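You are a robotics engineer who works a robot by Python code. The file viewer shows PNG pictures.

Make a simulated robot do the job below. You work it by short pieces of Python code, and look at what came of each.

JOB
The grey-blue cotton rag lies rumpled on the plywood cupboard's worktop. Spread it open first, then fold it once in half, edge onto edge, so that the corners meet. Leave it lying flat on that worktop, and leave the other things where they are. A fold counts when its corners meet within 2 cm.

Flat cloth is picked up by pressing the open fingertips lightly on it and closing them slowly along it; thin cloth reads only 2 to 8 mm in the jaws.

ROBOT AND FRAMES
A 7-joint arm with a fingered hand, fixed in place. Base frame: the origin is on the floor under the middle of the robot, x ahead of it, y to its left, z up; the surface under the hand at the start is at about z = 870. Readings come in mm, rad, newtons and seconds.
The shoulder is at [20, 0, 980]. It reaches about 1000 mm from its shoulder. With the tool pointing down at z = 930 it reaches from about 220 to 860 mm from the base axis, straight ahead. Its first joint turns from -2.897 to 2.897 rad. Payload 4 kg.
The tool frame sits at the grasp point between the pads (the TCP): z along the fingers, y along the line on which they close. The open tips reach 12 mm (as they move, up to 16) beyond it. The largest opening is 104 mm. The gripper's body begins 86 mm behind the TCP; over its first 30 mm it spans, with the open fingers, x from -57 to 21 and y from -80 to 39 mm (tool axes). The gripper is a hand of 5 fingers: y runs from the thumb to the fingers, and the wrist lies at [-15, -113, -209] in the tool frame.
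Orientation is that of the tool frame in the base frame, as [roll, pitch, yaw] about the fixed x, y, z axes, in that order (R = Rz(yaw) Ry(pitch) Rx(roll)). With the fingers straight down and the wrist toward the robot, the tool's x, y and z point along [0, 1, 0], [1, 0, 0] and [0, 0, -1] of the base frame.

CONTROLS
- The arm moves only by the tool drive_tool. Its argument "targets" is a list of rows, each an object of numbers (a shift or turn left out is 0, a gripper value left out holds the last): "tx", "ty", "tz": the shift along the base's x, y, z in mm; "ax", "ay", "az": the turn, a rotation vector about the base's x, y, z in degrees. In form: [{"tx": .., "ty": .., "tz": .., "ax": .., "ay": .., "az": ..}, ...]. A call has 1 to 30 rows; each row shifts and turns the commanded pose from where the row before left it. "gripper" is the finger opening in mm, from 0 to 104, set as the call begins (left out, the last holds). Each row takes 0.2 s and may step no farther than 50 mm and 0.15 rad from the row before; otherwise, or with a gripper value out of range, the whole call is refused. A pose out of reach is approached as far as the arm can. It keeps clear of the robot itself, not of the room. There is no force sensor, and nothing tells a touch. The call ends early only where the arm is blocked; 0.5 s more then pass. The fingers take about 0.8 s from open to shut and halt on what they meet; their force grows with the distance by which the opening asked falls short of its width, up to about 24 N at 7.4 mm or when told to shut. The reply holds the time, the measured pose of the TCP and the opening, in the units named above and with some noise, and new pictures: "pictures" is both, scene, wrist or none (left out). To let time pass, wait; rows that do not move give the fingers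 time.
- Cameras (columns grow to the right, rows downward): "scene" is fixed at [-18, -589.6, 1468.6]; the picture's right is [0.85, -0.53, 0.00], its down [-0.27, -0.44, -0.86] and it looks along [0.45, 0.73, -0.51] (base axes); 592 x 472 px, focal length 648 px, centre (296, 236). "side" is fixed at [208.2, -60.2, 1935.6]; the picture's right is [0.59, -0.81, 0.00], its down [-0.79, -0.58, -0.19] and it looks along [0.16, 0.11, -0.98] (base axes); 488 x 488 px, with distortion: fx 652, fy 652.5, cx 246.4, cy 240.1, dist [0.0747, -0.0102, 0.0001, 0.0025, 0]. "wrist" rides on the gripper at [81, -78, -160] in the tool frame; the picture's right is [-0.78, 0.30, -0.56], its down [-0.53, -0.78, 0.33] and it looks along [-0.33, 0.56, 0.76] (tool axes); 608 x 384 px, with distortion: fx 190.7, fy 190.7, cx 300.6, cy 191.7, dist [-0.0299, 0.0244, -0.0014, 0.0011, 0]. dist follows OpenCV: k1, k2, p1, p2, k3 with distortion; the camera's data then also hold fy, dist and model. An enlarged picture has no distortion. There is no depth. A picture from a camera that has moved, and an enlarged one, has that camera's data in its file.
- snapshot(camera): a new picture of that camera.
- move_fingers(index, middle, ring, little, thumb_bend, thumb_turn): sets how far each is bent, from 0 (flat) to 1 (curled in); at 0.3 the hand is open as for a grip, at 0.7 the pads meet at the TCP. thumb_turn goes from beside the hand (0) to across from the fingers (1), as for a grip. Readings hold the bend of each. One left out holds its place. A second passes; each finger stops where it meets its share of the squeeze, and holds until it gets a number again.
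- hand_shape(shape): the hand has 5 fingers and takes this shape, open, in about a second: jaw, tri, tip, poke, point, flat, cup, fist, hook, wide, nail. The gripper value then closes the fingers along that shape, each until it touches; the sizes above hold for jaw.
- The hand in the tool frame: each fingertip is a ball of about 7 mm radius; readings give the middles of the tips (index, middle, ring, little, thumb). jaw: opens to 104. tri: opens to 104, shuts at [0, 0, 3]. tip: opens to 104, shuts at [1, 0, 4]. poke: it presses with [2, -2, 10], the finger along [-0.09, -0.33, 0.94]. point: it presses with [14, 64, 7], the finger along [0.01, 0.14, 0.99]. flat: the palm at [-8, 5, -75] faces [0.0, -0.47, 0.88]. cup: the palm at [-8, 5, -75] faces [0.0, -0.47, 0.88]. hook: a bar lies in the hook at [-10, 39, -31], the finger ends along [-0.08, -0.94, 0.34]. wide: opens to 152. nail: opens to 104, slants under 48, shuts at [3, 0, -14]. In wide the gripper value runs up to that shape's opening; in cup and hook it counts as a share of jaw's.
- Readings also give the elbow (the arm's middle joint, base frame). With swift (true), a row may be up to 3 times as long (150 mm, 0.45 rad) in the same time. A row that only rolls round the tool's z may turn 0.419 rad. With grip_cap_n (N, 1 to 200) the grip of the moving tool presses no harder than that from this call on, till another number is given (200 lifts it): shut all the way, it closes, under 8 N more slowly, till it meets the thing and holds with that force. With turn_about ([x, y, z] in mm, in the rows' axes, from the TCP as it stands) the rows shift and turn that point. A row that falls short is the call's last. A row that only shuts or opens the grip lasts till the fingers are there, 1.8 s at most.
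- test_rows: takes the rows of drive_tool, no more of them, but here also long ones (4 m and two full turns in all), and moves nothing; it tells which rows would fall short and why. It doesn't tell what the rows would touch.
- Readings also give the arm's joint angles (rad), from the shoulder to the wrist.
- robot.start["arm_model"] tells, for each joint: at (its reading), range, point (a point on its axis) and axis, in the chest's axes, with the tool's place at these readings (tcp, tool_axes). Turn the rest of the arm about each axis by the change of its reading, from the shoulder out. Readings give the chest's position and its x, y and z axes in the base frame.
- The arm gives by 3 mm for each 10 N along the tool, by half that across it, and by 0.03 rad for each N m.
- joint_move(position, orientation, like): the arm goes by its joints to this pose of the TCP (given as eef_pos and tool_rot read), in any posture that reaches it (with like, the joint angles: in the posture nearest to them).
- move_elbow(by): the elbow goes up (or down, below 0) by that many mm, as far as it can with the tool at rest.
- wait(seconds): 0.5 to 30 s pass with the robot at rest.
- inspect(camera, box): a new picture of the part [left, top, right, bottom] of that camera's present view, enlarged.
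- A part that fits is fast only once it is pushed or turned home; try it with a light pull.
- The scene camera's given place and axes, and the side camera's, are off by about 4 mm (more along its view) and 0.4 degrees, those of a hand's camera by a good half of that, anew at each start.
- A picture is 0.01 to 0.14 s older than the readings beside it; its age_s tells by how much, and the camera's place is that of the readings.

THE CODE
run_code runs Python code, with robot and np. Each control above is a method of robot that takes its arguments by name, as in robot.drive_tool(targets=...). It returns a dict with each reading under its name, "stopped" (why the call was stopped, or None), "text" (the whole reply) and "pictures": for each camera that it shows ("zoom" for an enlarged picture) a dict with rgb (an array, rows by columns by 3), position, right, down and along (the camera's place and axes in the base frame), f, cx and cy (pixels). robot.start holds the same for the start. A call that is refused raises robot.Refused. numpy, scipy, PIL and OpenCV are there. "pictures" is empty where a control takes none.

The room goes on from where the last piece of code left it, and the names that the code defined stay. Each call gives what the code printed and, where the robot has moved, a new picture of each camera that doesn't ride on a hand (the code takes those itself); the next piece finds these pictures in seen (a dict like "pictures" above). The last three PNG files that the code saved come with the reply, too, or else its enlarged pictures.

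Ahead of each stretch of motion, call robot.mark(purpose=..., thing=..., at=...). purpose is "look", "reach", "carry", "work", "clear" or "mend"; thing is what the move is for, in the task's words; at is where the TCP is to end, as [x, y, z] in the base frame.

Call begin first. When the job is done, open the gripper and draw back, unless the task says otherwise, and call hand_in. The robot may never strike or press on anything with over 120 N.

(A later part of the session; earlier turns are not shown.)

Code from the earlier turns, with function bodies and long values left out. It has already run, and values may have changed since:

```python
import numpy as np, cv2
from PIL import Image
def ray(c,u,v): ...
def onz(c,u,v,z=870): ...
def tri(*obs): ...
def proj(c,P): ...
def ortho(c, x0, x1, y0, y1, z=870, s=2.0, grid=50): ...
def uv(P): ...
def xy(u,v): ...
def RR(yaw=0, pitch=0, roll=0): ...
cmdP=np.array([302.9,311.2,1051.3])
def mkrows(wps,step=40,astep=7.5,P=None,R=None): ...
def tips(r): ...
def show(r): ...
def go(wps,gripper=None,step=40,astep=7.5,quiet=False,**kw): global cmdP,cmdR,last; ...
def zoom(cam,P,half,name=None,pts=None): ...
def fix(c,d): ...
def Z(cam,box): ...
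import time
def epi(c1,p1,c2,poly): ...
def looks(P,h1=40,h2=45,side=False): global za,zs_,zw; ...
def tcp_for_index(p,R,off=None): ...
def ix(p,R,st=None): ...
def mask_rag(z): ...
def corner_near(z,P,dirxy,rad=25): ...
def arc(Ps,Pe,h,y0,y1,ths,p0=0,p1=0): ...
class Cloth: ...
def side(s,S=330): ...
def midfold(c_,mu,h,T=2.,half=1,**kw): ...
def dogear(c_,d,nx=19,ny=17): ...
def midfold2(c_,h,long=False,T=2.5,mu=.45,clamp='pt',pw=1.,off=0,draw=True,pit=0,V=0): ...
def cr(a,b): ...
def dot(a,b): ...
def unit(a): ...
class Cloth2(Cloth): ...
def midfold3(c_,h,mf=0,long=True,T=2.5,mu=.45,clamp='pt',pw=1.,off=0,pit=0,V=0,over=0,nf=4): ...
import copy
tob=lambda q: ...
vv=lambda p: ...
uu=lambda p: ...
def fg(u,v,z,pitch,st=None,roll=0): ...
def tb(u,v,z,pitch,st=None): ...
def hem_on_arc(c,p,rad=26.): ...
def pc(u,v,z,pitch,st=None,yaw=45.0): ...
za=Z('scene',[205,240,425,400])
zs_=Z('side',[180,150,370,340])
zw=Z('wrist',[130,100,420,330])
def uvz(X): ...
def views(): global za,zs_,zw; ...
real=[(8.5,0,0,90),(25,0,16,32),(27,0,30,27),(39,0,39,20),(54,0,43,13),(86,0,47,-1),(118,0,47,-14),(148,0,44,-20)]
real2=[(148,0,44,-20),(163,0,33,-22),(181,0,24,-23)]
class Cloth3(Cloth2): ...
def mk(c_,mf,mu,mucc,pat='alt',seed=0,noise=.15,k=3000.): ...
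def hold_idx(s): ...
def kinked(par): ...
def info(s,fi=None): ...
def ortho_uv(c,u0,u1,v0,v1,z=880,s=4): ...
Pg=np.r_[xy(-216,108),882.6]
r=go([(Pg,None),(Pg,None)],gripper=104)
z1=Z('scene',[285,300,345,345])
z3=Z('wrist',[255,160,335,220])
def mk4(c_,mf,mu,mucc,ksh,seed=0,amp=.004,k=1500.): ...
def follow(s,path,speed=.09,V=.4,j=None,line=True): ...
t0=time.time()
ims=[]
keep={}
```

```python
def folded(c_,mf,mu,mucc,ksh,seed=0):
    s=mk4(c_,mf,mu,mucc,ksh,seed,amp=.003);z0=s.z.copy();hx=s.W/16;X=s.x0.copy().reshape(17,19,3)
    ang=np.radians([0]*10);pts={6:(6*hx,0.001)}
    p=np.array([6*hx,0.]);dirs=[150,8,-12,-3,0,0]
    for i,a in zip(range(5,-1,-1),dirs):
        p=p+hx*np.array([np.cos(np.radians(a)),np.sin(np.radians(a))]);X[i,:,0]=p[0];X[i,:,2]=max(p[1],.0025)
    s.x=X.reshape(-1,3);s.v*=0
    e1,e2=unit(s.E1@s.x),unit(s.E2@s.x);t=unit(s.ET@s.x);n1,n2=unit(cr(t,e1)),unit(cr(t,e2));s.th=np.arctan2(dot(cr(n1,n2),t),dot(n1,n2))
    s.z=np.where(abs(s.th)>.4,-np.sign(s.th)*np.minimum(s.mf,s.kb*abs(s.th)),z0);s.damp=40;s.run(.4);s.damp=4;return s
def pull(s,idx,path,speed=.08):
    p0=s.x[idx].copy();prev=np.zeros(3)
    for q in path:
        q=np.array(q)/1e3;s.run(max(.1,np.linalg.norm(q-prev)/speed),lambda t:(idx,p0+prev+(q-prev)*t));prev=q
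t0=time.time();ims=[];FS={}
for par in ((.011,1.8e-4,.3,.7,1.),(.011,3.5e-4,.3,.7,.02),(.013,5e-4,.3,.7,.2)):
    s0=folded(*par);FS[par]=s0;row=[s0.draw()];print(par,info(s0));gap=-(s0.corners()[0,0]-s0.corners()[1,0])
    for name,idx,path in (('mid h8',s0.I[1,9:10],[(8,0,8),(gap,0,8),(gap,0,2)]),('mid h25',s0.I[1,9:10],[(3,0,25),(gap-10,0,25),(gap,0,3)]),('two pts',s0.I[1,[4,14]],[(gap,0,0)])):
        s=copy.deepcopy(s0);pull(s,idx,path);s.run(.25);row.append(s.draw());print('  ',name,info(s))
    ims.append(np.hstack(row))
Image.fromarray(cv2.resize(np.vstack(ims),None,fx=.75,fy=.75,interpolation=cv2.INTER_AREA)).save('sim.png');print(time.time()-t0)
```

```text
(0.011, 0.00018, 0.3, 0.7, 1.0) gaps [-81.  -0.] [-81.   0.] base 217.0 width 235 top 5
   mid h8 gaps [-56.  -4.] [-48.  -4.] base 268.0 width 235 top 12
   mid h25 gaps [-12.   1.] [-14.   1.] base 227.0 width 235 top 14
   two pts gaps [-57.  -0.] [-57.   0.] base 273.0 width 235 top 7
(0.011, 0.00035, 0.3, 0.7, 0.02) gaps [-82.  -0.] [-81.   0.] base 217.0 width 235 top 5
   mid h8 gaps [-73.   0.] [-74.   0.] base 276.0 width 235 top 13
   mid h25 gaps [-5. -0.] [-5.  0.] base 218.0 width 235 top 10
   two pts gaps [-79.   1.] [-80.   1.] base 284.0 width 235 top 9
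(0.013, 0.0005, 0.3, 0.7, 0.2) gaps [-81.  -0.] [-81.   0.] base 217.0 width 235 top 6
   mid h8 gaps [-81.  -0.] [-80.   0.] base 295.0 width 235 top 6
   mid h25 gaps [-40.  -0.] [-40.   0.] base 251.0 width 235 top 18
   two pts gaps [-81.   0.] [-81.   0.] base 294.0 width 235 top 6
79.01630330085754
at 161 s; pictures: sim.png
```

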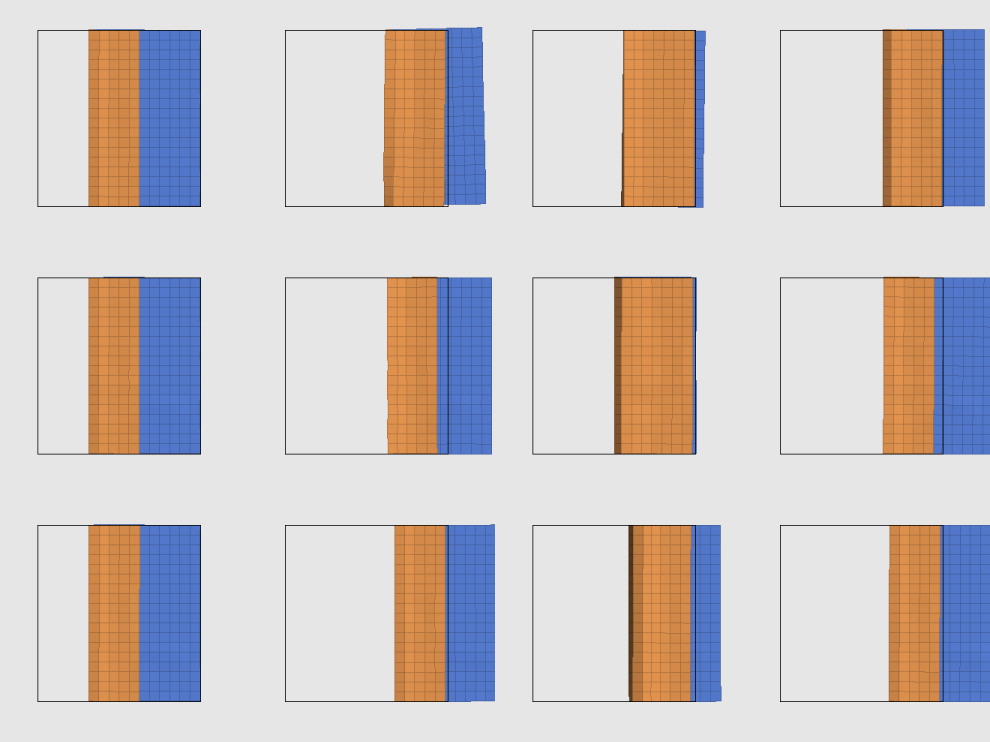

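```python
Pg=np.r_[xy(-243,110),882.6]
robot.mark(purpose='mend',thing='rag',at=[float(v) for v in Pg])
r=go([(cmdP+[0,0,20],None,20)],quiet=True)
r=go([(Pg+[0,0,20],RR(133,0),14),(Pg+[0,0,6],None,10),(Pg,None,6)],gripper=58)
print([uvz(t) for t in tips(r)])
r=go([(Pg,None),(Pg,None)],gripper=80)
print([uvz(t) for t in tips(r)],r['fingertips'])
views()
```

```text
t 163.5 pos [411.5, 25.5, 883.9] cmd [409.7  26.6 882.6] w 58.2 stopped None
 tips [[382.5, 48.5, 880.6], [393.9, 59.9, 880.6], [406.0, 71.1, 884.2], [415.7, 82.6, 896.3], [435.7, -0.1, 881.1]]
 q [0.11, 0.482, 0.017, 1.723, -2.737, -1.461, 0.571] elbow [197.0, -18.5, 1316.1] bend [0.48, 0.47, 0.47, 0.48, 0.48, 1.0]
[(-277.6, 105.8, 880.6), (-277.8, 121.9, 880.6), (-277.4, 138.4, 884.2), (-278.8, 153.4, 896.3), (-205.7, 109.9, 881.1)]
t 164.8 pos [411.8, 25.3, 884.4] cmd [409.7  26.6 882.6] w 60.5 stopped None
 tips [[382.8, 48.3, 881.0], [391.4, 63.7, 880.1], [404.7, 72.9, 885.2], [414.4, 84.0, 895.6], [433.3, 2.5, 880.7]]
 q [0.11, 0.48, 0.017, 1.723, -2.737, -1.461, 0.571] elbow [193.3, -20.0, 1317.3] bend [0.47, 0.43, 0.45, 0.45, 0.46, 1.0]
[(-277.3, 106.0, 881.0), (-282.3, 122.9, 880.1), (-279.6, 138.7, 885.2), (-280.8, 153.4, 895.6), (-209.3, 110.0, 880.7)] [[5.4, 36.6, 3.4], [-11.4, 42.0, 4.3], [-27.3, 39.6, -0.8], [-42.0, 41.1, -11.2], [-0.1, -31.3, 3.7]]
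at 165 s; pictures: scene, side, za.png, zb.png, w.png
```

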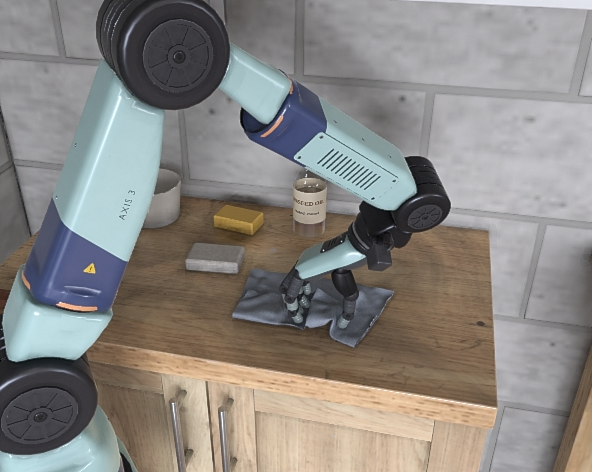

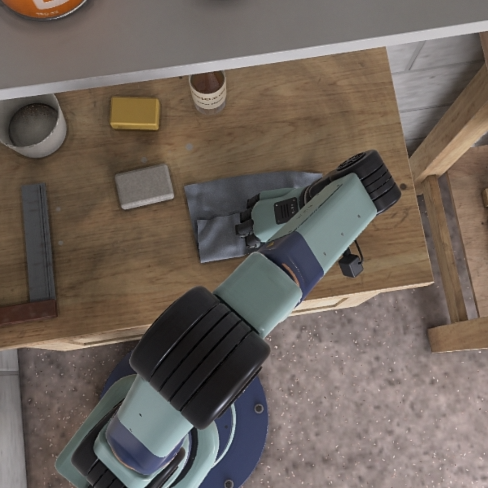

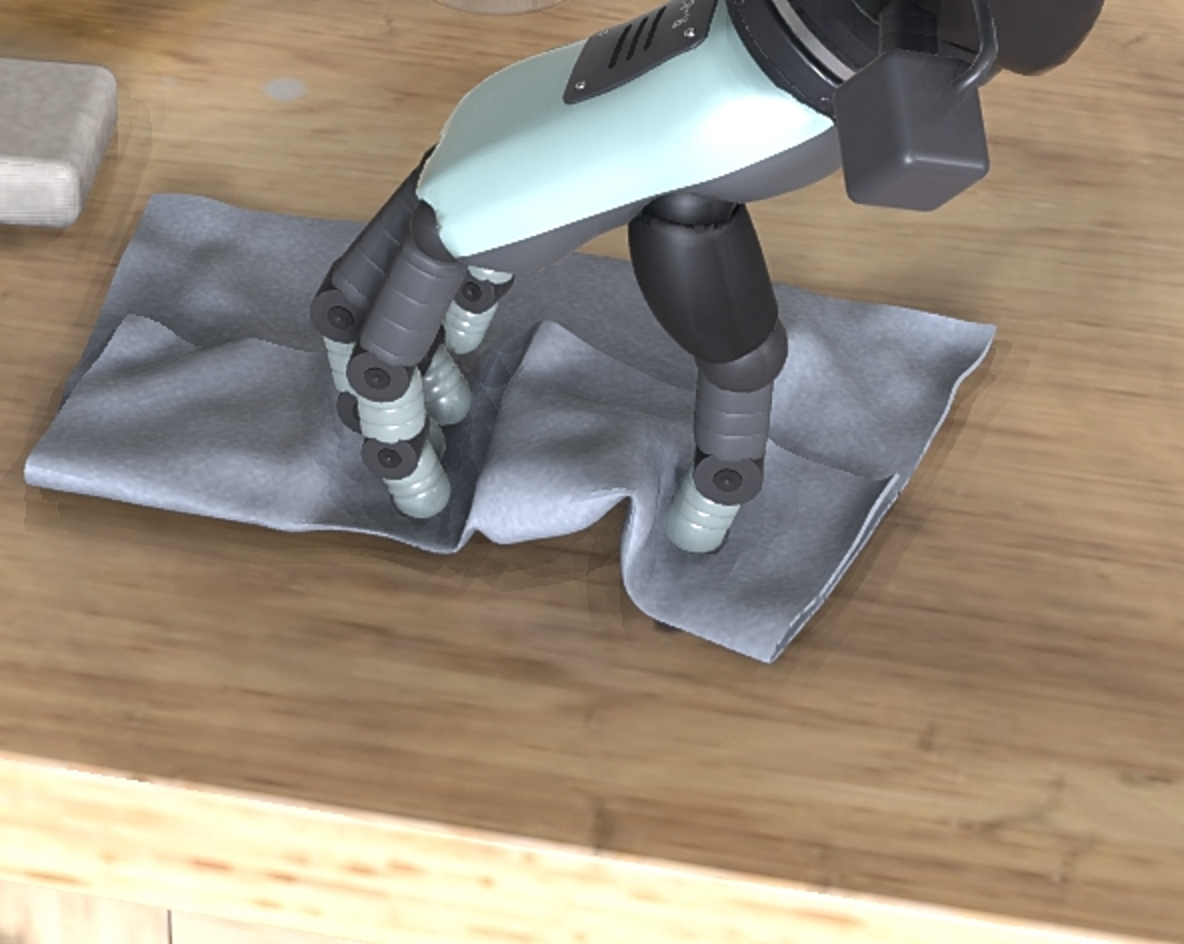

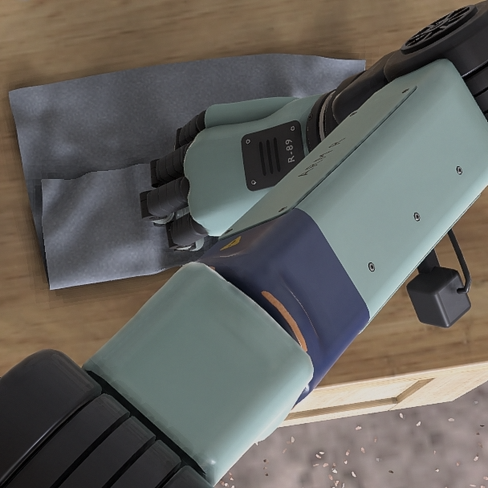

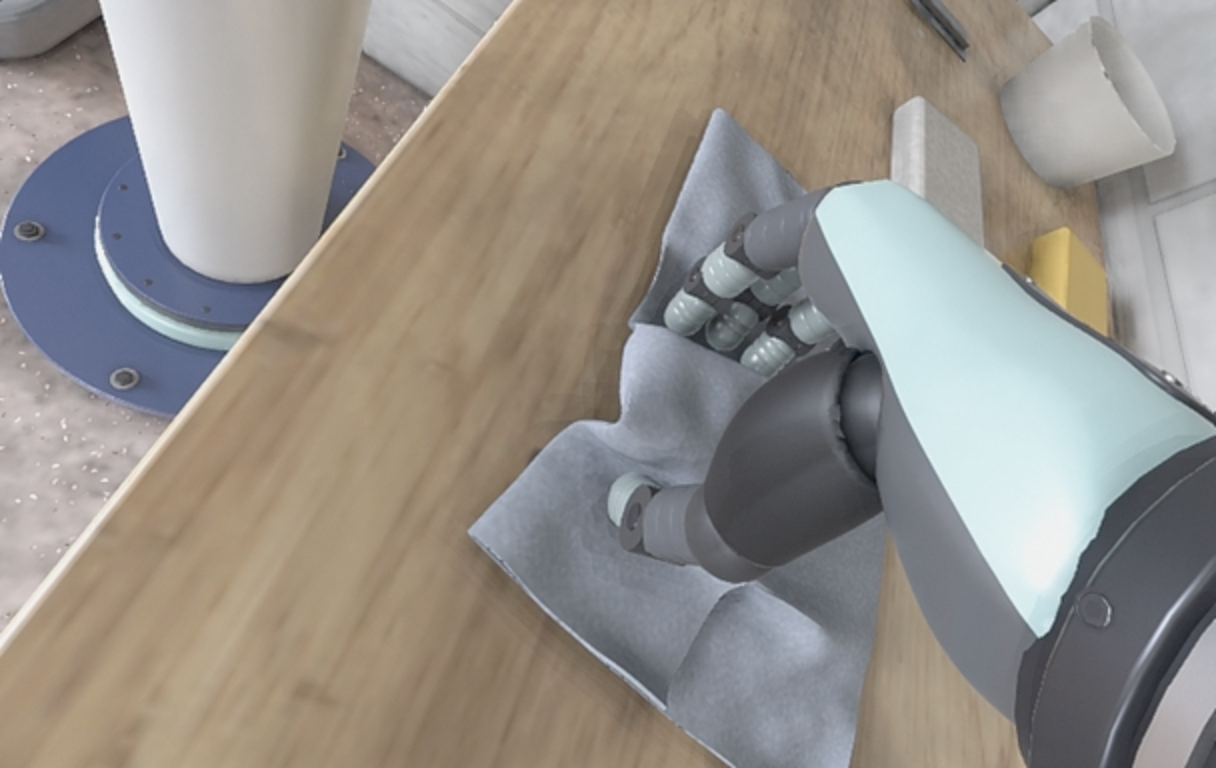

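```python
r=robot.wait(seconds=0.5);last=r;show(r);print(r['fingertips']);print(r['text'])
views()
```

```text
t 165.9 pos [411.5, 25.5, 883.8] cmd [409.7  26.6 882.6] w 49.2 stopped None
 tips [[386.0, 44.2, 879.6], [397.2, 56.4, 880.1], [412.1, 63.7, 882.8], [422.8, 76.3, 896.2], [433.1, 2.7, 880.5]]
 q [0.112, 0.482, 0.019, 1.723, -2.735, -1.461, 0.571] elbow [197.1, -19.3, 1316.3] bend [0.52, 0.5, 0.55, 0.55, 0.5, 1.0]
[[5.8, 31.1, 4.2], [-10.8, 32.3, 3.8], [-26.6, 27.4, 1.1], [-43.1, 29.3, -12.3], [-0.1, -31.4, 3.3]]
t: 165.9
eef_pos: [411.5, 25.5, 883.8]
tool_rot: [3.14, 0.001, -2.387]
gripper_width: 49.2
shape: jaw
bend: [0.52, 0.5, 0.55, 0.55, 0.5, 1.0]
fingertips: [[5.8, 31.1, 4.2], [-10.8, 32.3, 3.8], [-26.6, 27.4, 1.1], [-43.1, 29.3, -12.3], [-0.1, -31.4, 3.3]]
joint angles: [0.112, 0.482, 0.019, 1.723, -2.735, -1.461, 0.571]
elbow: [197.1, -19.3, 1316.3]
chest position: [0.6, 0.3, 979.8]
chest axes: [[1.0, 0.0, 0.0], [0.0, 1.0, 0.0], [0.0, 0.0, 1.0]]
at 166 s; pictures: scene, side, za.png, zb.png, w.png
```

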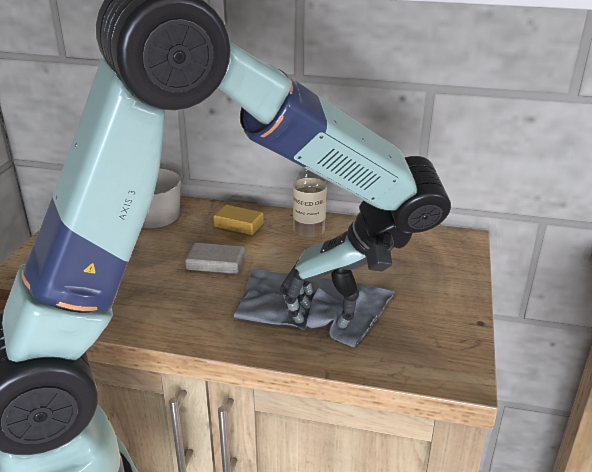

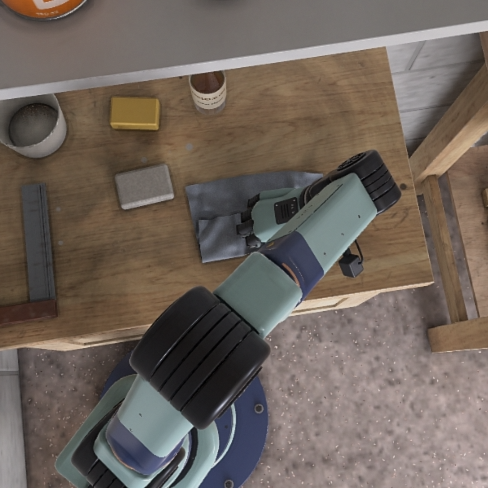

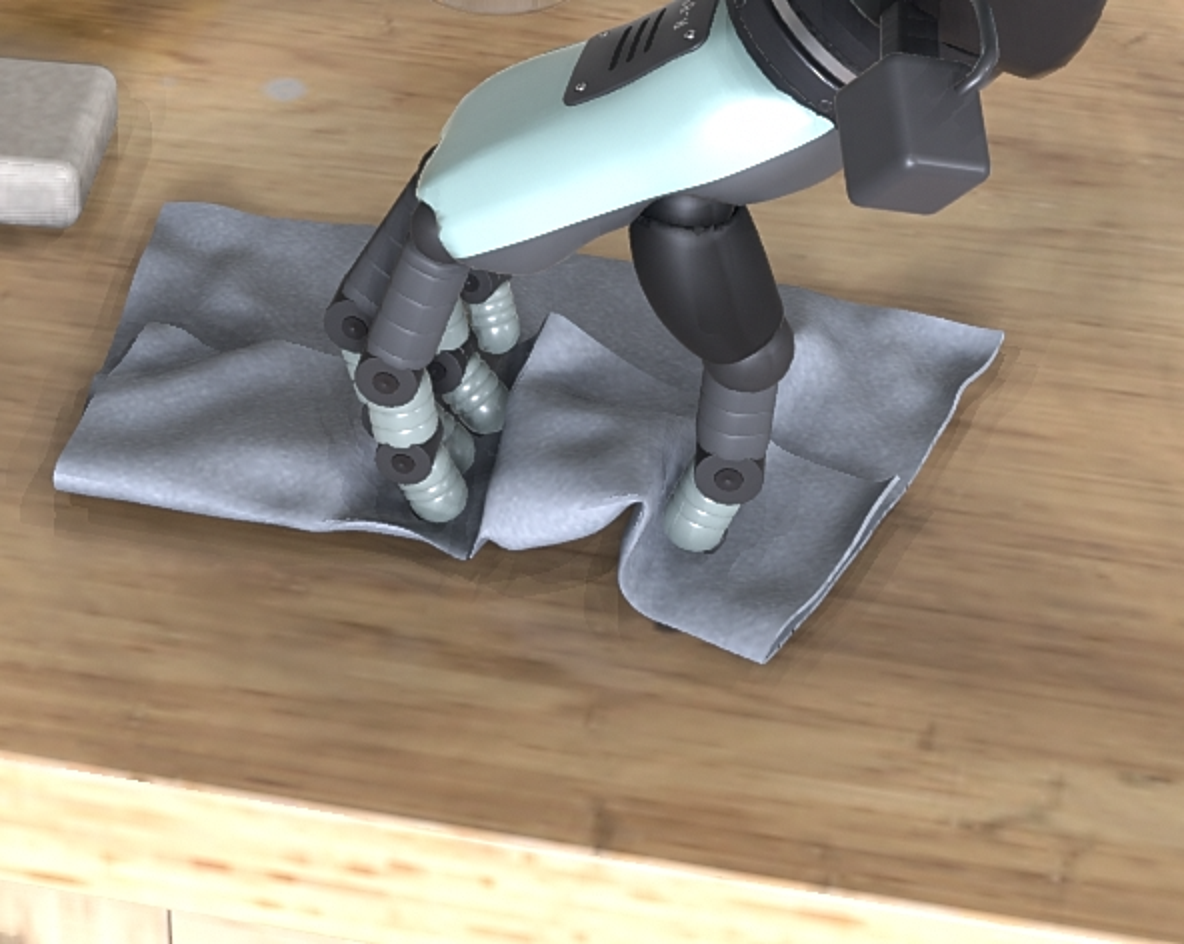

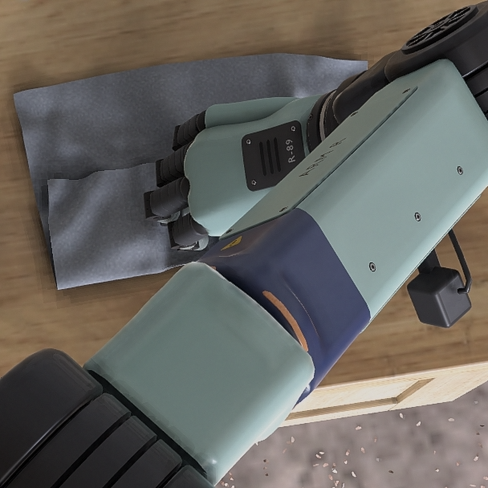

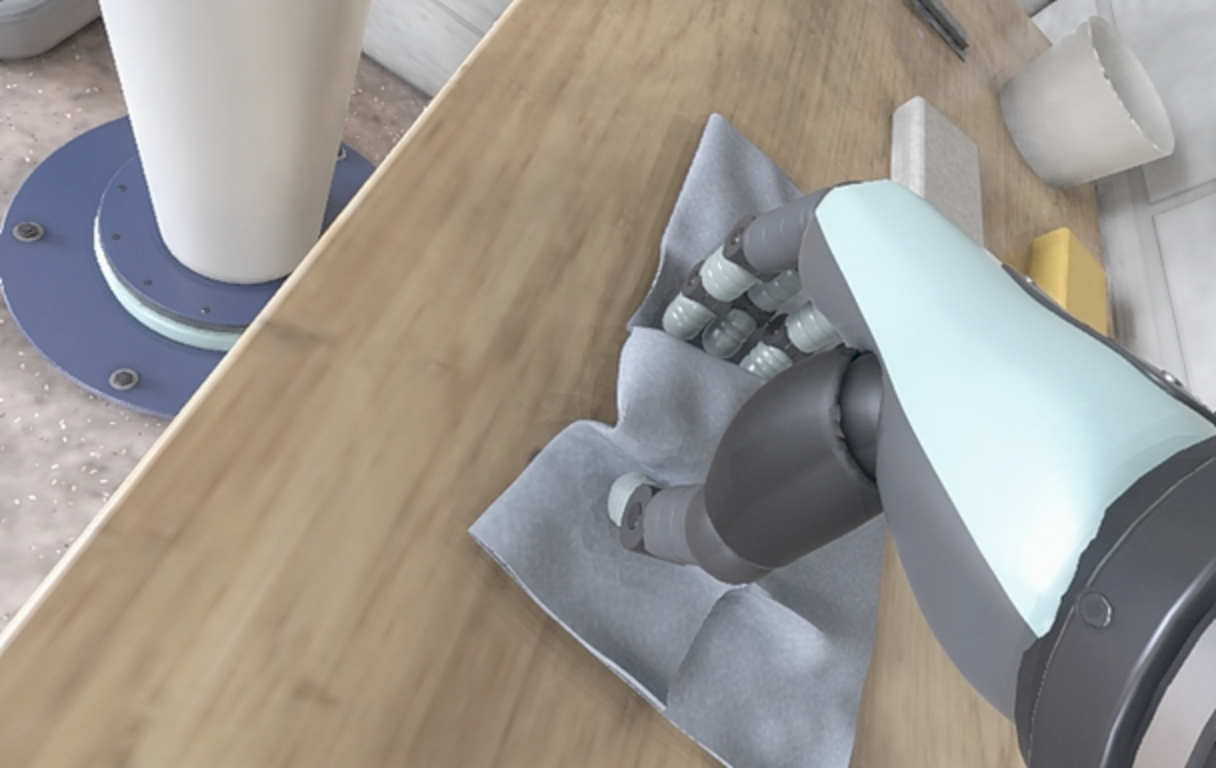

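```python
robot.mark(purpose='mend',thing='rag',at=[float(v) for v in cmdP])
r=robot.move_fingers(index=.31,middle=.31,ring=.31,little=.31,thumb_bend=.31);last=r;show(r);print(r['fingertips'],[uvz(t) for t in tips(r)])
r=go([(cmdP+[0,0,24],None,24)]);print(r['fingertips'])
views()
```

```text
t 167.3 pos [411.5, 25.4, 883.6] cmd [409.7  26.6 882.6] w 94.7 stopped None
 tips [[371.1, 59.1, 878.8], [379.5, 74.8, 879.4], [391.4, 85.7, 884.0], [405.9, 92.5, 900.3], [454.1, -13.8, 882.0]]
 q [0.112, 0.483, 0.019, 1.723, -2.735, -1.463, 0.571] elbow [197.1, -19.3, 1316.3] bend [0.35, 0.31, 0.31, 0.35, 0.33, 1.0]
[[6.4, 52.2, 4.9], [-10.5, 57.9, 4.4], [-26.6, 57.7, -0.2], [-41.9, 52.7, -16.5], [-4.2, -57.7, 1.5]] [(-293.2, 105.1, 878.8), (-298.6, 122.1, 879.4), (-298.0, 138.2, 884.0), (-292.7, 153.3, 900.3), (-183.1, 113.5, 882.0)]
t 168.3 pos [409.7, 25.2, 906.9] cmd [409.7  26.6 906.6] w 99.9 stopped None
 tips [[365.8, 62.4, 903.8], [377.7, 74.6, 902.6], [389.6, 85.5, 907.2], [404.1, 92.3, 923.5], [452.3, -14.0, 905.3]]
 q [0.11, 0.443, 0.014, 1.705, -2.737, -1.513, 0.588] elbow [181.6, -17.1, 1321.6] bend [0.31, 0.31, 0.31, 0.35, 0.33, 0.99]
[[6.5, 57.2, 3.2], [-10.5, 57.9, 4.4], [-26.6, 57.7, -0.2], [-41.9, 52.7, -16.5], [-4.2, -57.7, 1.5]]
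at 168 s; pictures: scene, side, za.png, zb.png, w.png
```

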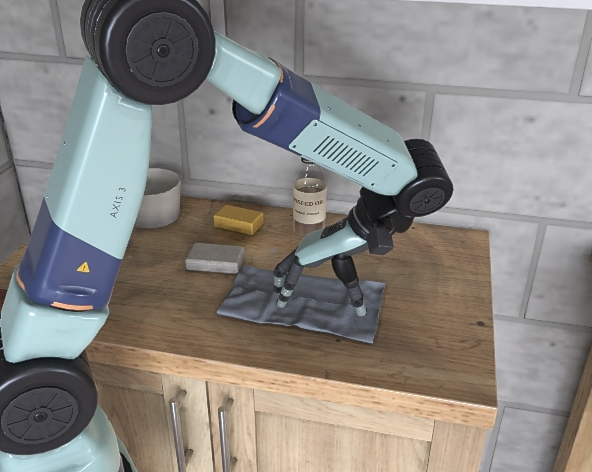

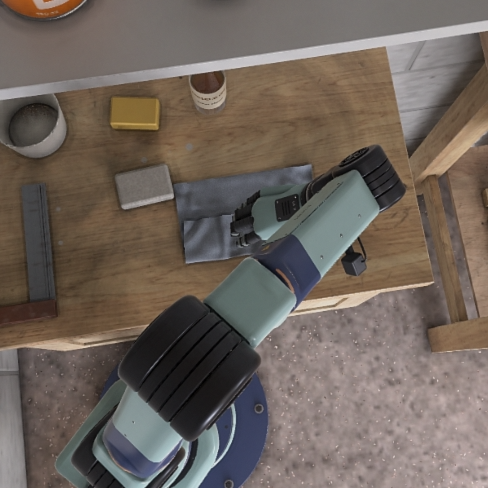

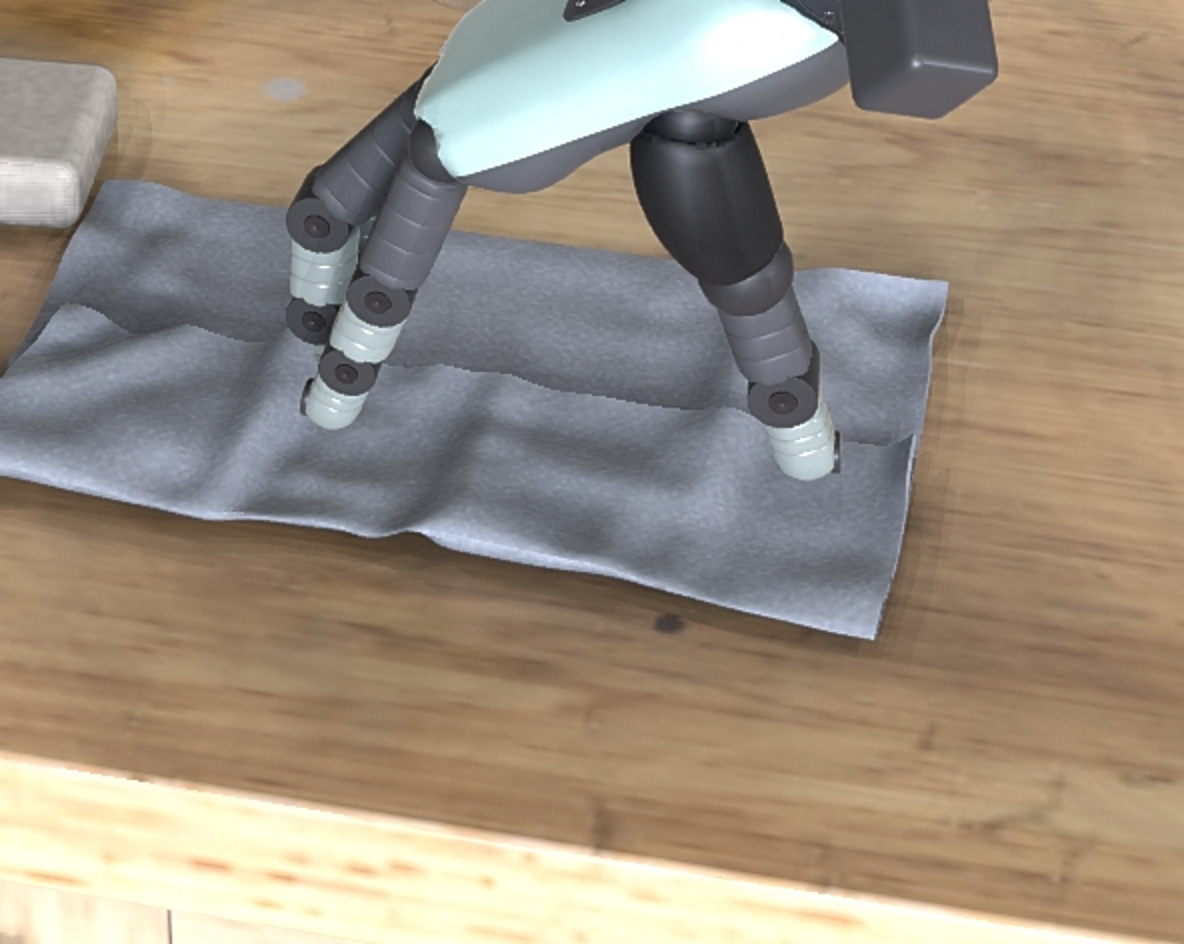

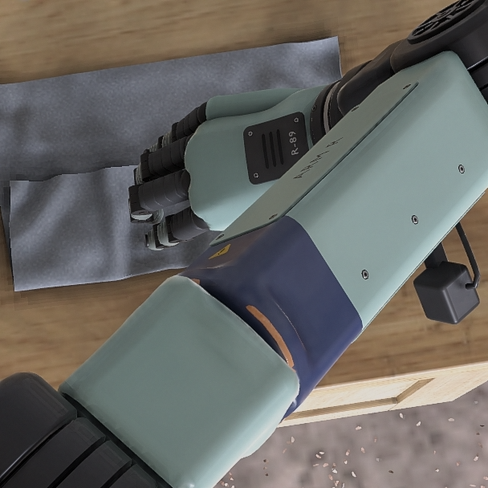

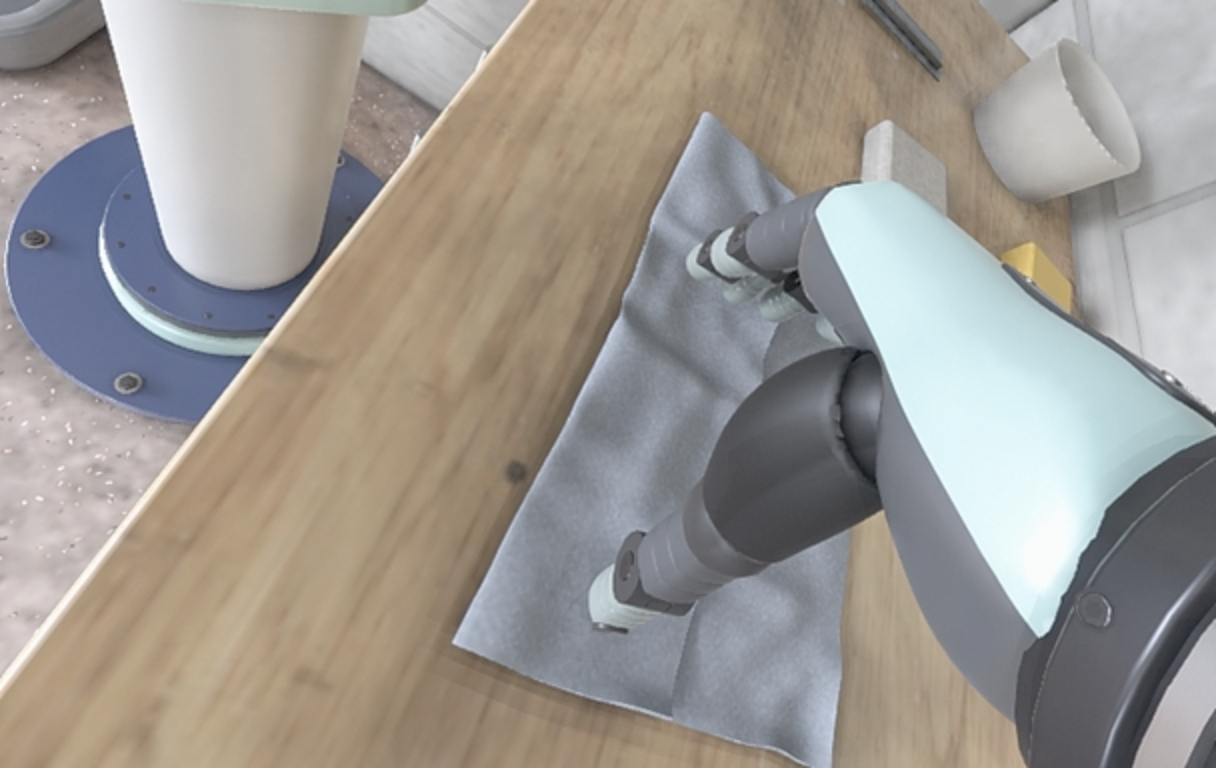

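```python
za=Z('scene',[205,255,325,345]);za2=Z('scene',[290,265,400,350]);zs_=Z('side',[160,160,280,280])
Image.fromarray(za['rgb']).resize((1184,944),Image.BICUBIC).save('za.png');Image.fromarray(za2['rgb']).resize((1184,944),Image.BICUBIC).save('w.png');Image.fromarray(zs_['rgb']).resize((976,976),Image.BICUBIC).save('zb.png')
```

```text
at 168 s; pictures: za.png, w.png, zb.png
```

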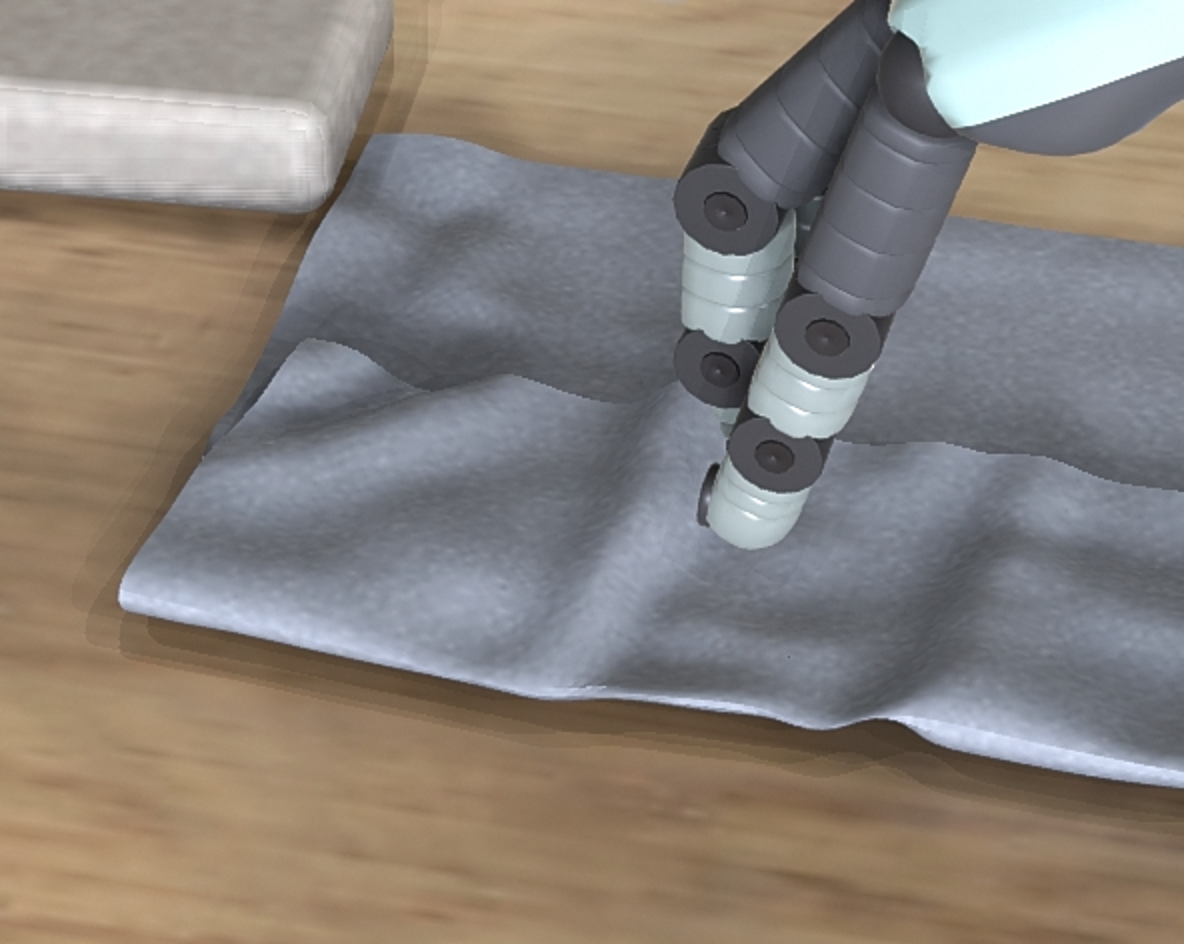

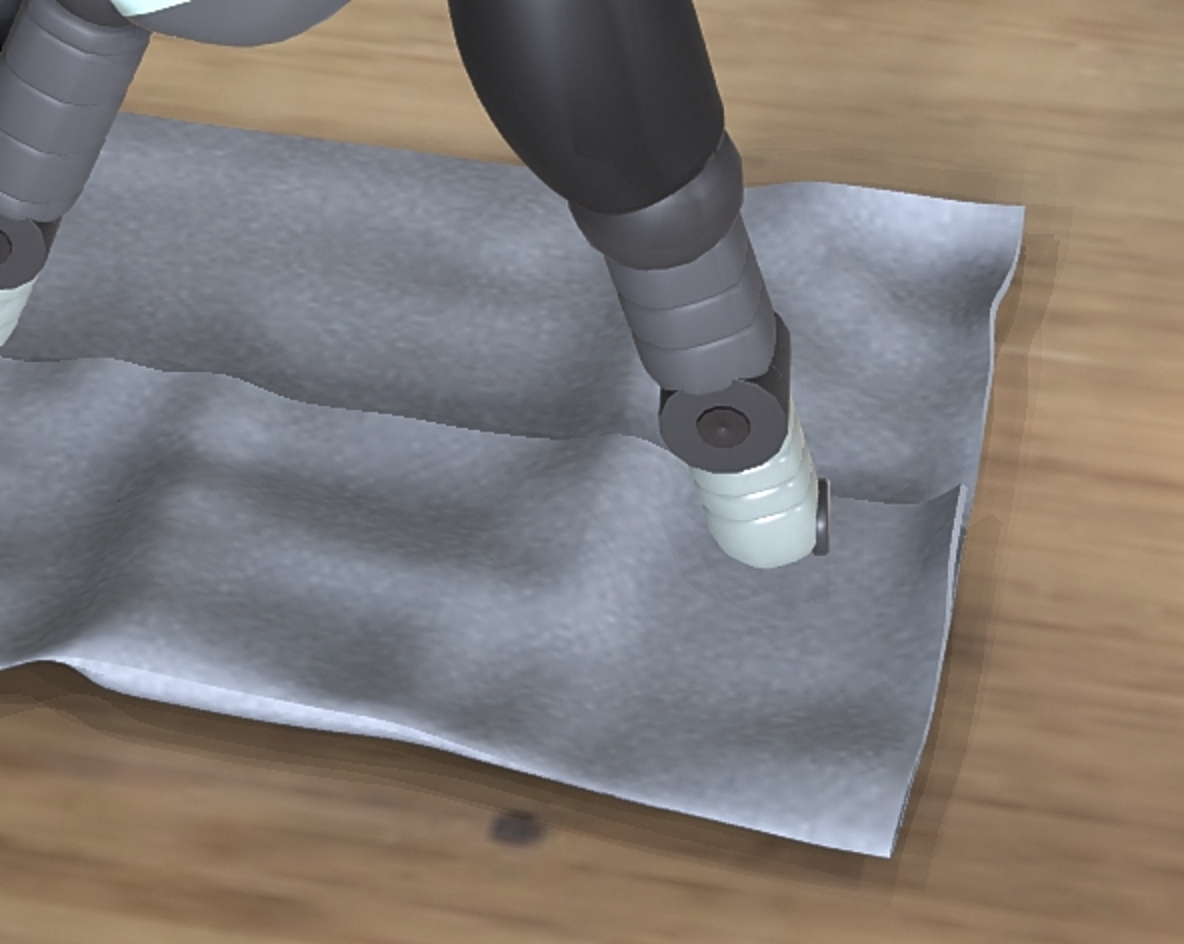

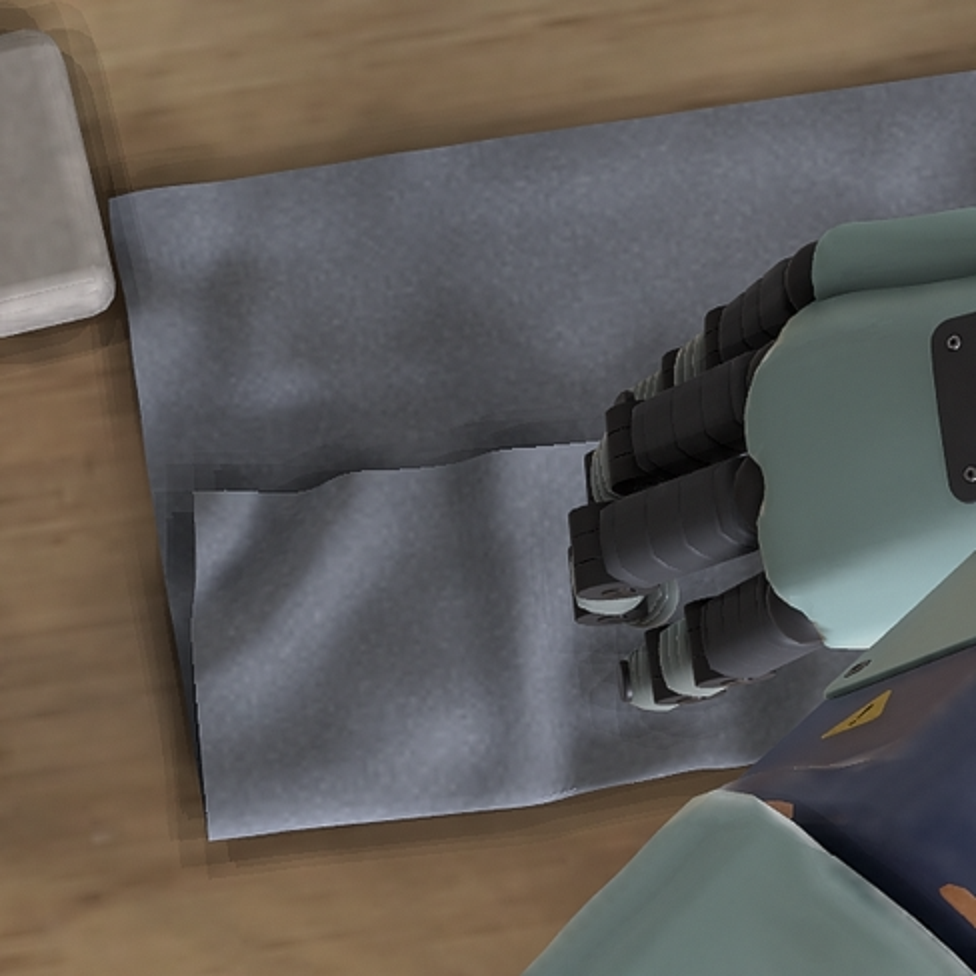

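```python
h2=lambda L:[(a/2,b_/2) for a,b_ in L]
hs=h2([(193,491),(250,491),(300,490),(330,479),(360,471),(400,468),(450,463),(495,451),(540,446),(598,441)])
for p in [(305,339),(350,347),(425,390),(470,382),(515,376),(570,392),(625,402),(670,385)]:
    X=epi(za,(p[0]/2,p[1]/2),zs_,hs);print(p,uvz(X),X[1])
print('D',uvz(tri((za,186,68),(zs_,55,100))),'fL',uvz(tri((za,59,300),(zs_,104,420))))
print('B',uvz(tri((za2,481,243),(zw,336,360))),'fR',uvz(tri((za2,445,428),(zw,226,322))),'A',uvz(onz(za2,512,103,880)))
hw=h2([(672,720),(680,660),(692,610)]);hw2=h2([(763,375),(768,345),(780,320)])
for p in [(920,503),(850,498),(660,447),(620,434),(560,440)]:
    X=epi(za2,(p[0]/2,p[1]/2),zw,hw);print(p,uvz(X),X[1])
for p in [(300,403),(225,375),(165,372),(110,358),(40,362)]:
    X=epi(za2,(p[0]/2,p[1]/2),zw,hw2);print(p,uvz(X),X[1],uvz(onz(za2,p[0]/2,p[1]/2,878)))
```

```text
(305, 339) (-387.4, 162.8, 879.2) [1.2, 1.2]
(350, 347) (-381.0, 162.6, 878.7) [0.0, 0.0]
(425, 390) (-368.7, 162.3, 872.6) [0.0, 0.0]
(470, 382) (-360.9, 162.0, 875.8) [0.0, 0.0]
(515, 376) (-353.7, 162.6, 877.7) [0.0, 0.0]
(570, 392) (-344.7, 162.7, 876.1) [0.0, 0.0]
(625, 402) (-335.5, 162.3, 876.1) [0.0, 0.0]
(670, 385) (-327.9, 161.7, 881.1) [0.0, 0.0]
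D (-397.1, 227.7, 874.8) fL (-393.1, 90.8, 879.7)
B (-161.9, 148.1, 887.3) fR (-161.8, 81.6, 876.5) A (-162.0, 227.7, 880.0)
(920, 503) (-166.8, 151.1, 881.3) [0.0, 0.0]
(850, 498) (-176.2, 149.2, 881.9) [0.1, 0.1]
(660, 447) (-196.7, 143.3, 889.9) [5.5, 5.5]
(620, 434) (-199.1, 141.4, 892.5) [8.3, 8.3]
(560, 440) (-203.8, 143.6, 888.5) [12.3, 12.3]
(300, 403) (-254.3, 125.3, 911.2) [9.4, 9.4] (-255.6, 157.4, 878.0)
(225, 375) (-264.5, 135.0, 902.5) [5.0, 5.0] (-267.4, 161.4, 878.0)
(165, 372) (-273.7, 144.1, 892.4) [2.6, 2.6] (-275.9, 160.0, 878.0)
(110, 358) (-281.5, 150.0, 886.6) [0.0, 0.0] (-284.2, 161.4, 878.0)
(40, 362) (-292.2, 152.3, 882.4) [0.0, 0.0] (-293.7, 158.1, 878.0)
at 168 s; pictures: none, as the robot has not moved
```

```python
robot.mark(purpose='reach',thing='rag',at=[float(v) for v in np.r_[xy(-276,144),885]])
wp=[(np.r_[xy(-255,122),925],RR(110,0),25),(np.r_[xy(-270,138),920],RR(70,0),25),(np.r_[xy(-276,144),912],RR(45,-2),25)]
rows,_,_=mkrows([w[:2] for w in wp]+[(np.r_[xy(-276,144),885],None),(np.r_[xy(-268,215),915],RR(45,-15)),(np.r_[xy(-260,240),890],RR(45,-15))],step=400,astep=90)
print(robot.test_rows(targets=rows)['text'])
r=robot.hand_shape(shape='tip');print(r['fingertips'])
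r=go(wp,gripper=30,astep=8.3)
print(r['fingertips'],[uvz(t) for t in tips(r)])
looks(np.r_[xy(-276,150),880],40,50,side=60)
```

```text
every row is in reach
fingertips at the last pose, as now bent (base frame): [[526.0, 172.0, 872.0], [539.0, 160.0, 871.0], [551.0, 150.0, 874.0], [561.0, 139.0, 892.0], [455.0, 86.0, 902.0]]
[[1.0, 55.3, 3.1], [-8.8, -3.0, -42.5], [-25.7, -7.2, -50.3], [-37.6, -8.9, -55.5], [0.2, -60.5, 2.3]]
t 172.1 pos [412.7, 74.2, 910.9] cmd [410.9  74.  912. ] w 30.0 stopped None
 tips [[428.4, 89.7, 906.4], [416.9, 66.6, 959.5], [426.8, 52.9, 967.0], [433.7, 44.6, 972.7], [396.7, 57.3, 908.0]]
 q [-0.044, 0.077, -0.086, 2.162, -2.311, -0.627, 1.691] elbow [49.2, 1.8, 1358.4] bend [0.58, 0.93, 0.95, 0.96, 0.59, 1.0]
[[-0.2, 22.2, 3.9], [-8.3, -3.7, -48.5], [-25.0, -6.7, -56.0], [-35.7, -7.8, -61.7], [-0.6, -23.2, 3.5]] [(-275.0, 167.5, 906.4), (-266.5, 143.1, 959.5), (-249.8, 140.6, 967.0), (-239.1, 139.8, 972.7), (-274.0, 122.1, 908.0)]
at 172 s; pictures: scene, side, za.png, w.png, zb.png
```

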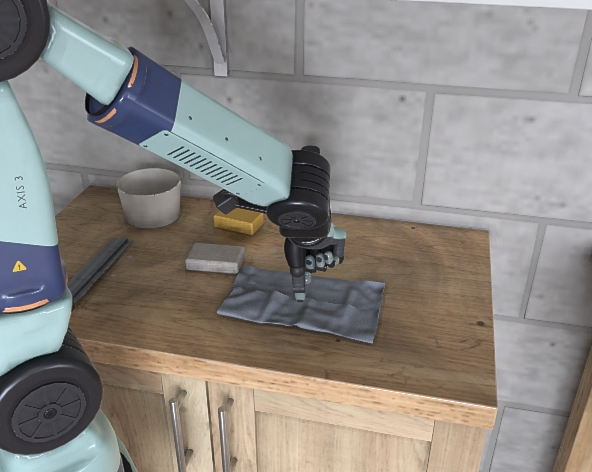

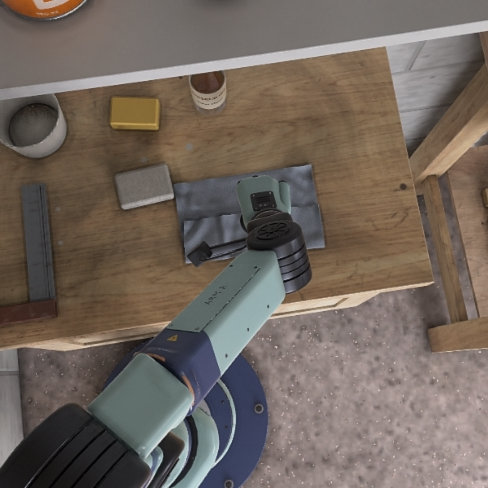

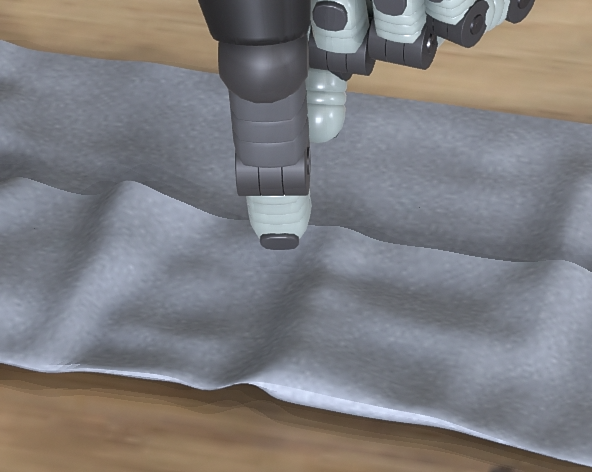

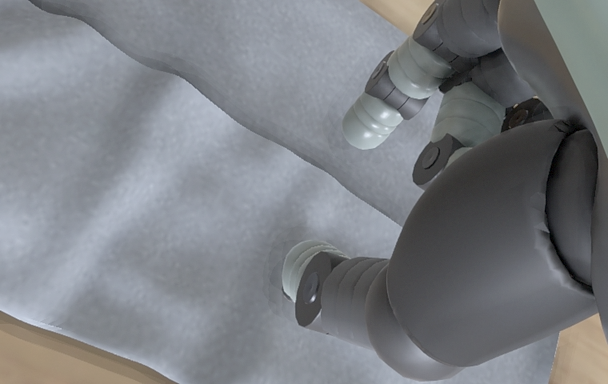

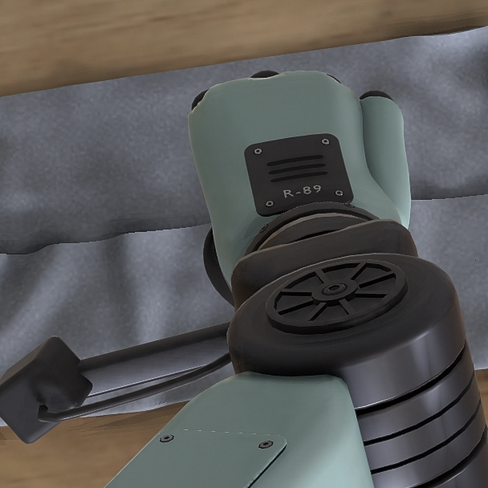

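```python
hw=[(30,0),(85,25),(120,52),(150,68),(178,74),(205,96),(240,124),(285,147),(325,171),(355,196),(400,224)]
for p in [(130,180),(170,199),(215,215),(245,219),(312,226),(340,227),(380,240)]:
    X=epi(za,p,zw,hw);print(p,uvz(X),X[1])
hs=[(0,253),(40,250),(70,243),(150,232),(205,225)]
for p in [(85,194),(130,180),(170,199),(215,215),(245,219)]:
    X=epi(za,p,zs_,hs);print('side',p,uvz(X),X[1])
print(uvz(tri((za,130,180),(zw,178,74))),uvz(tri((za,340,227),(zw,325,171))))
print([uvz(onz(zs_,*p,880)) for p in ((150,232),(205,225),(412,200),(487,194))])
```

```text
(130, 180) (-323.3, 157.0, 886.4) [0.0, 0.0]
(170, 199) (-312.8, 157.9, 881.6) [0.0, 0.0]
(215, 215) (-300.9, 158.8, 877.8) [0.0, 0.0]
(245, 219) (-293.1, 159.7, 877.3) [0.0, 0.0]
(312, 226) (-275.2, 160.1, 877.9) [0.0, 0.0]
(340, 227) (-267.3, 158.1, 880.3) [0.0, 0.0]
(380, 240) (-256.9, 158.4, 877.8) [0.0, 0.0]
side (85, 194) (-337.6, 163.0, 875.2) [0.1, 0.1]
side (130, 180) (-324.6, 161.0, 883.4) [0.1, 0.1]
side (170, 199) (-314.1, 162.2, 878.3) [0.1, 0.1]
side (215, 215) (-302.1, 162.8, 874.8) [0.1, 0.1]
side (245, 219) (-293.7, 162.5, 875.2) [0.1, 0.1]
(-325.9, 160.5, 882.6) (-269.8, 162.8, 875.2)
[(-314.1, 161.7, 880.0), (-291.5, 161.4, 880.0), (-206.1, 159.5, 880.0), (-175.3, 157.5, 880.0)]
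at 172 s; pictures: none, as the robot has not moved
```

```python
Pg=np.r_[xy(-273,135.5),886]
robot.mark(purpose='reach',thing='rag',at=[float(v) for v in Pg])
r=go([(Pg+[0,0,8],RR(45,-1.5),18),(Pg,None,8)])
print([uvz(t) for t in tips(r)[[0,4]]])
looks(np.r_[xy(-273,140),880],30,42)
```

```text
t 173.2 pos [406.8, 65.2, 885.3] cmd [407.   65.9 886. ] w 30.0 stopped None
 tips [[422.5, 80.7, 880.8], [411.0, 57.7, 933.9], [420.8, 43.9, 941.5], [427.8, 35.7, 947.2], [390.8, 48.2, 882.4]]
 q [-0.016, 0.12, -0.089, 2.203, -2.211, -0.592, 1.55] elbow [66.5, 2.4, 1355.8] bend [0.58, 0.93, 0.95, 0.96, 0.59, 1.0]
[(-272.7, 157.0, 880.8), (-271.7, 111.6, 882.4)]
at 173 s; pictures: scene, side, za.png, w.png
```

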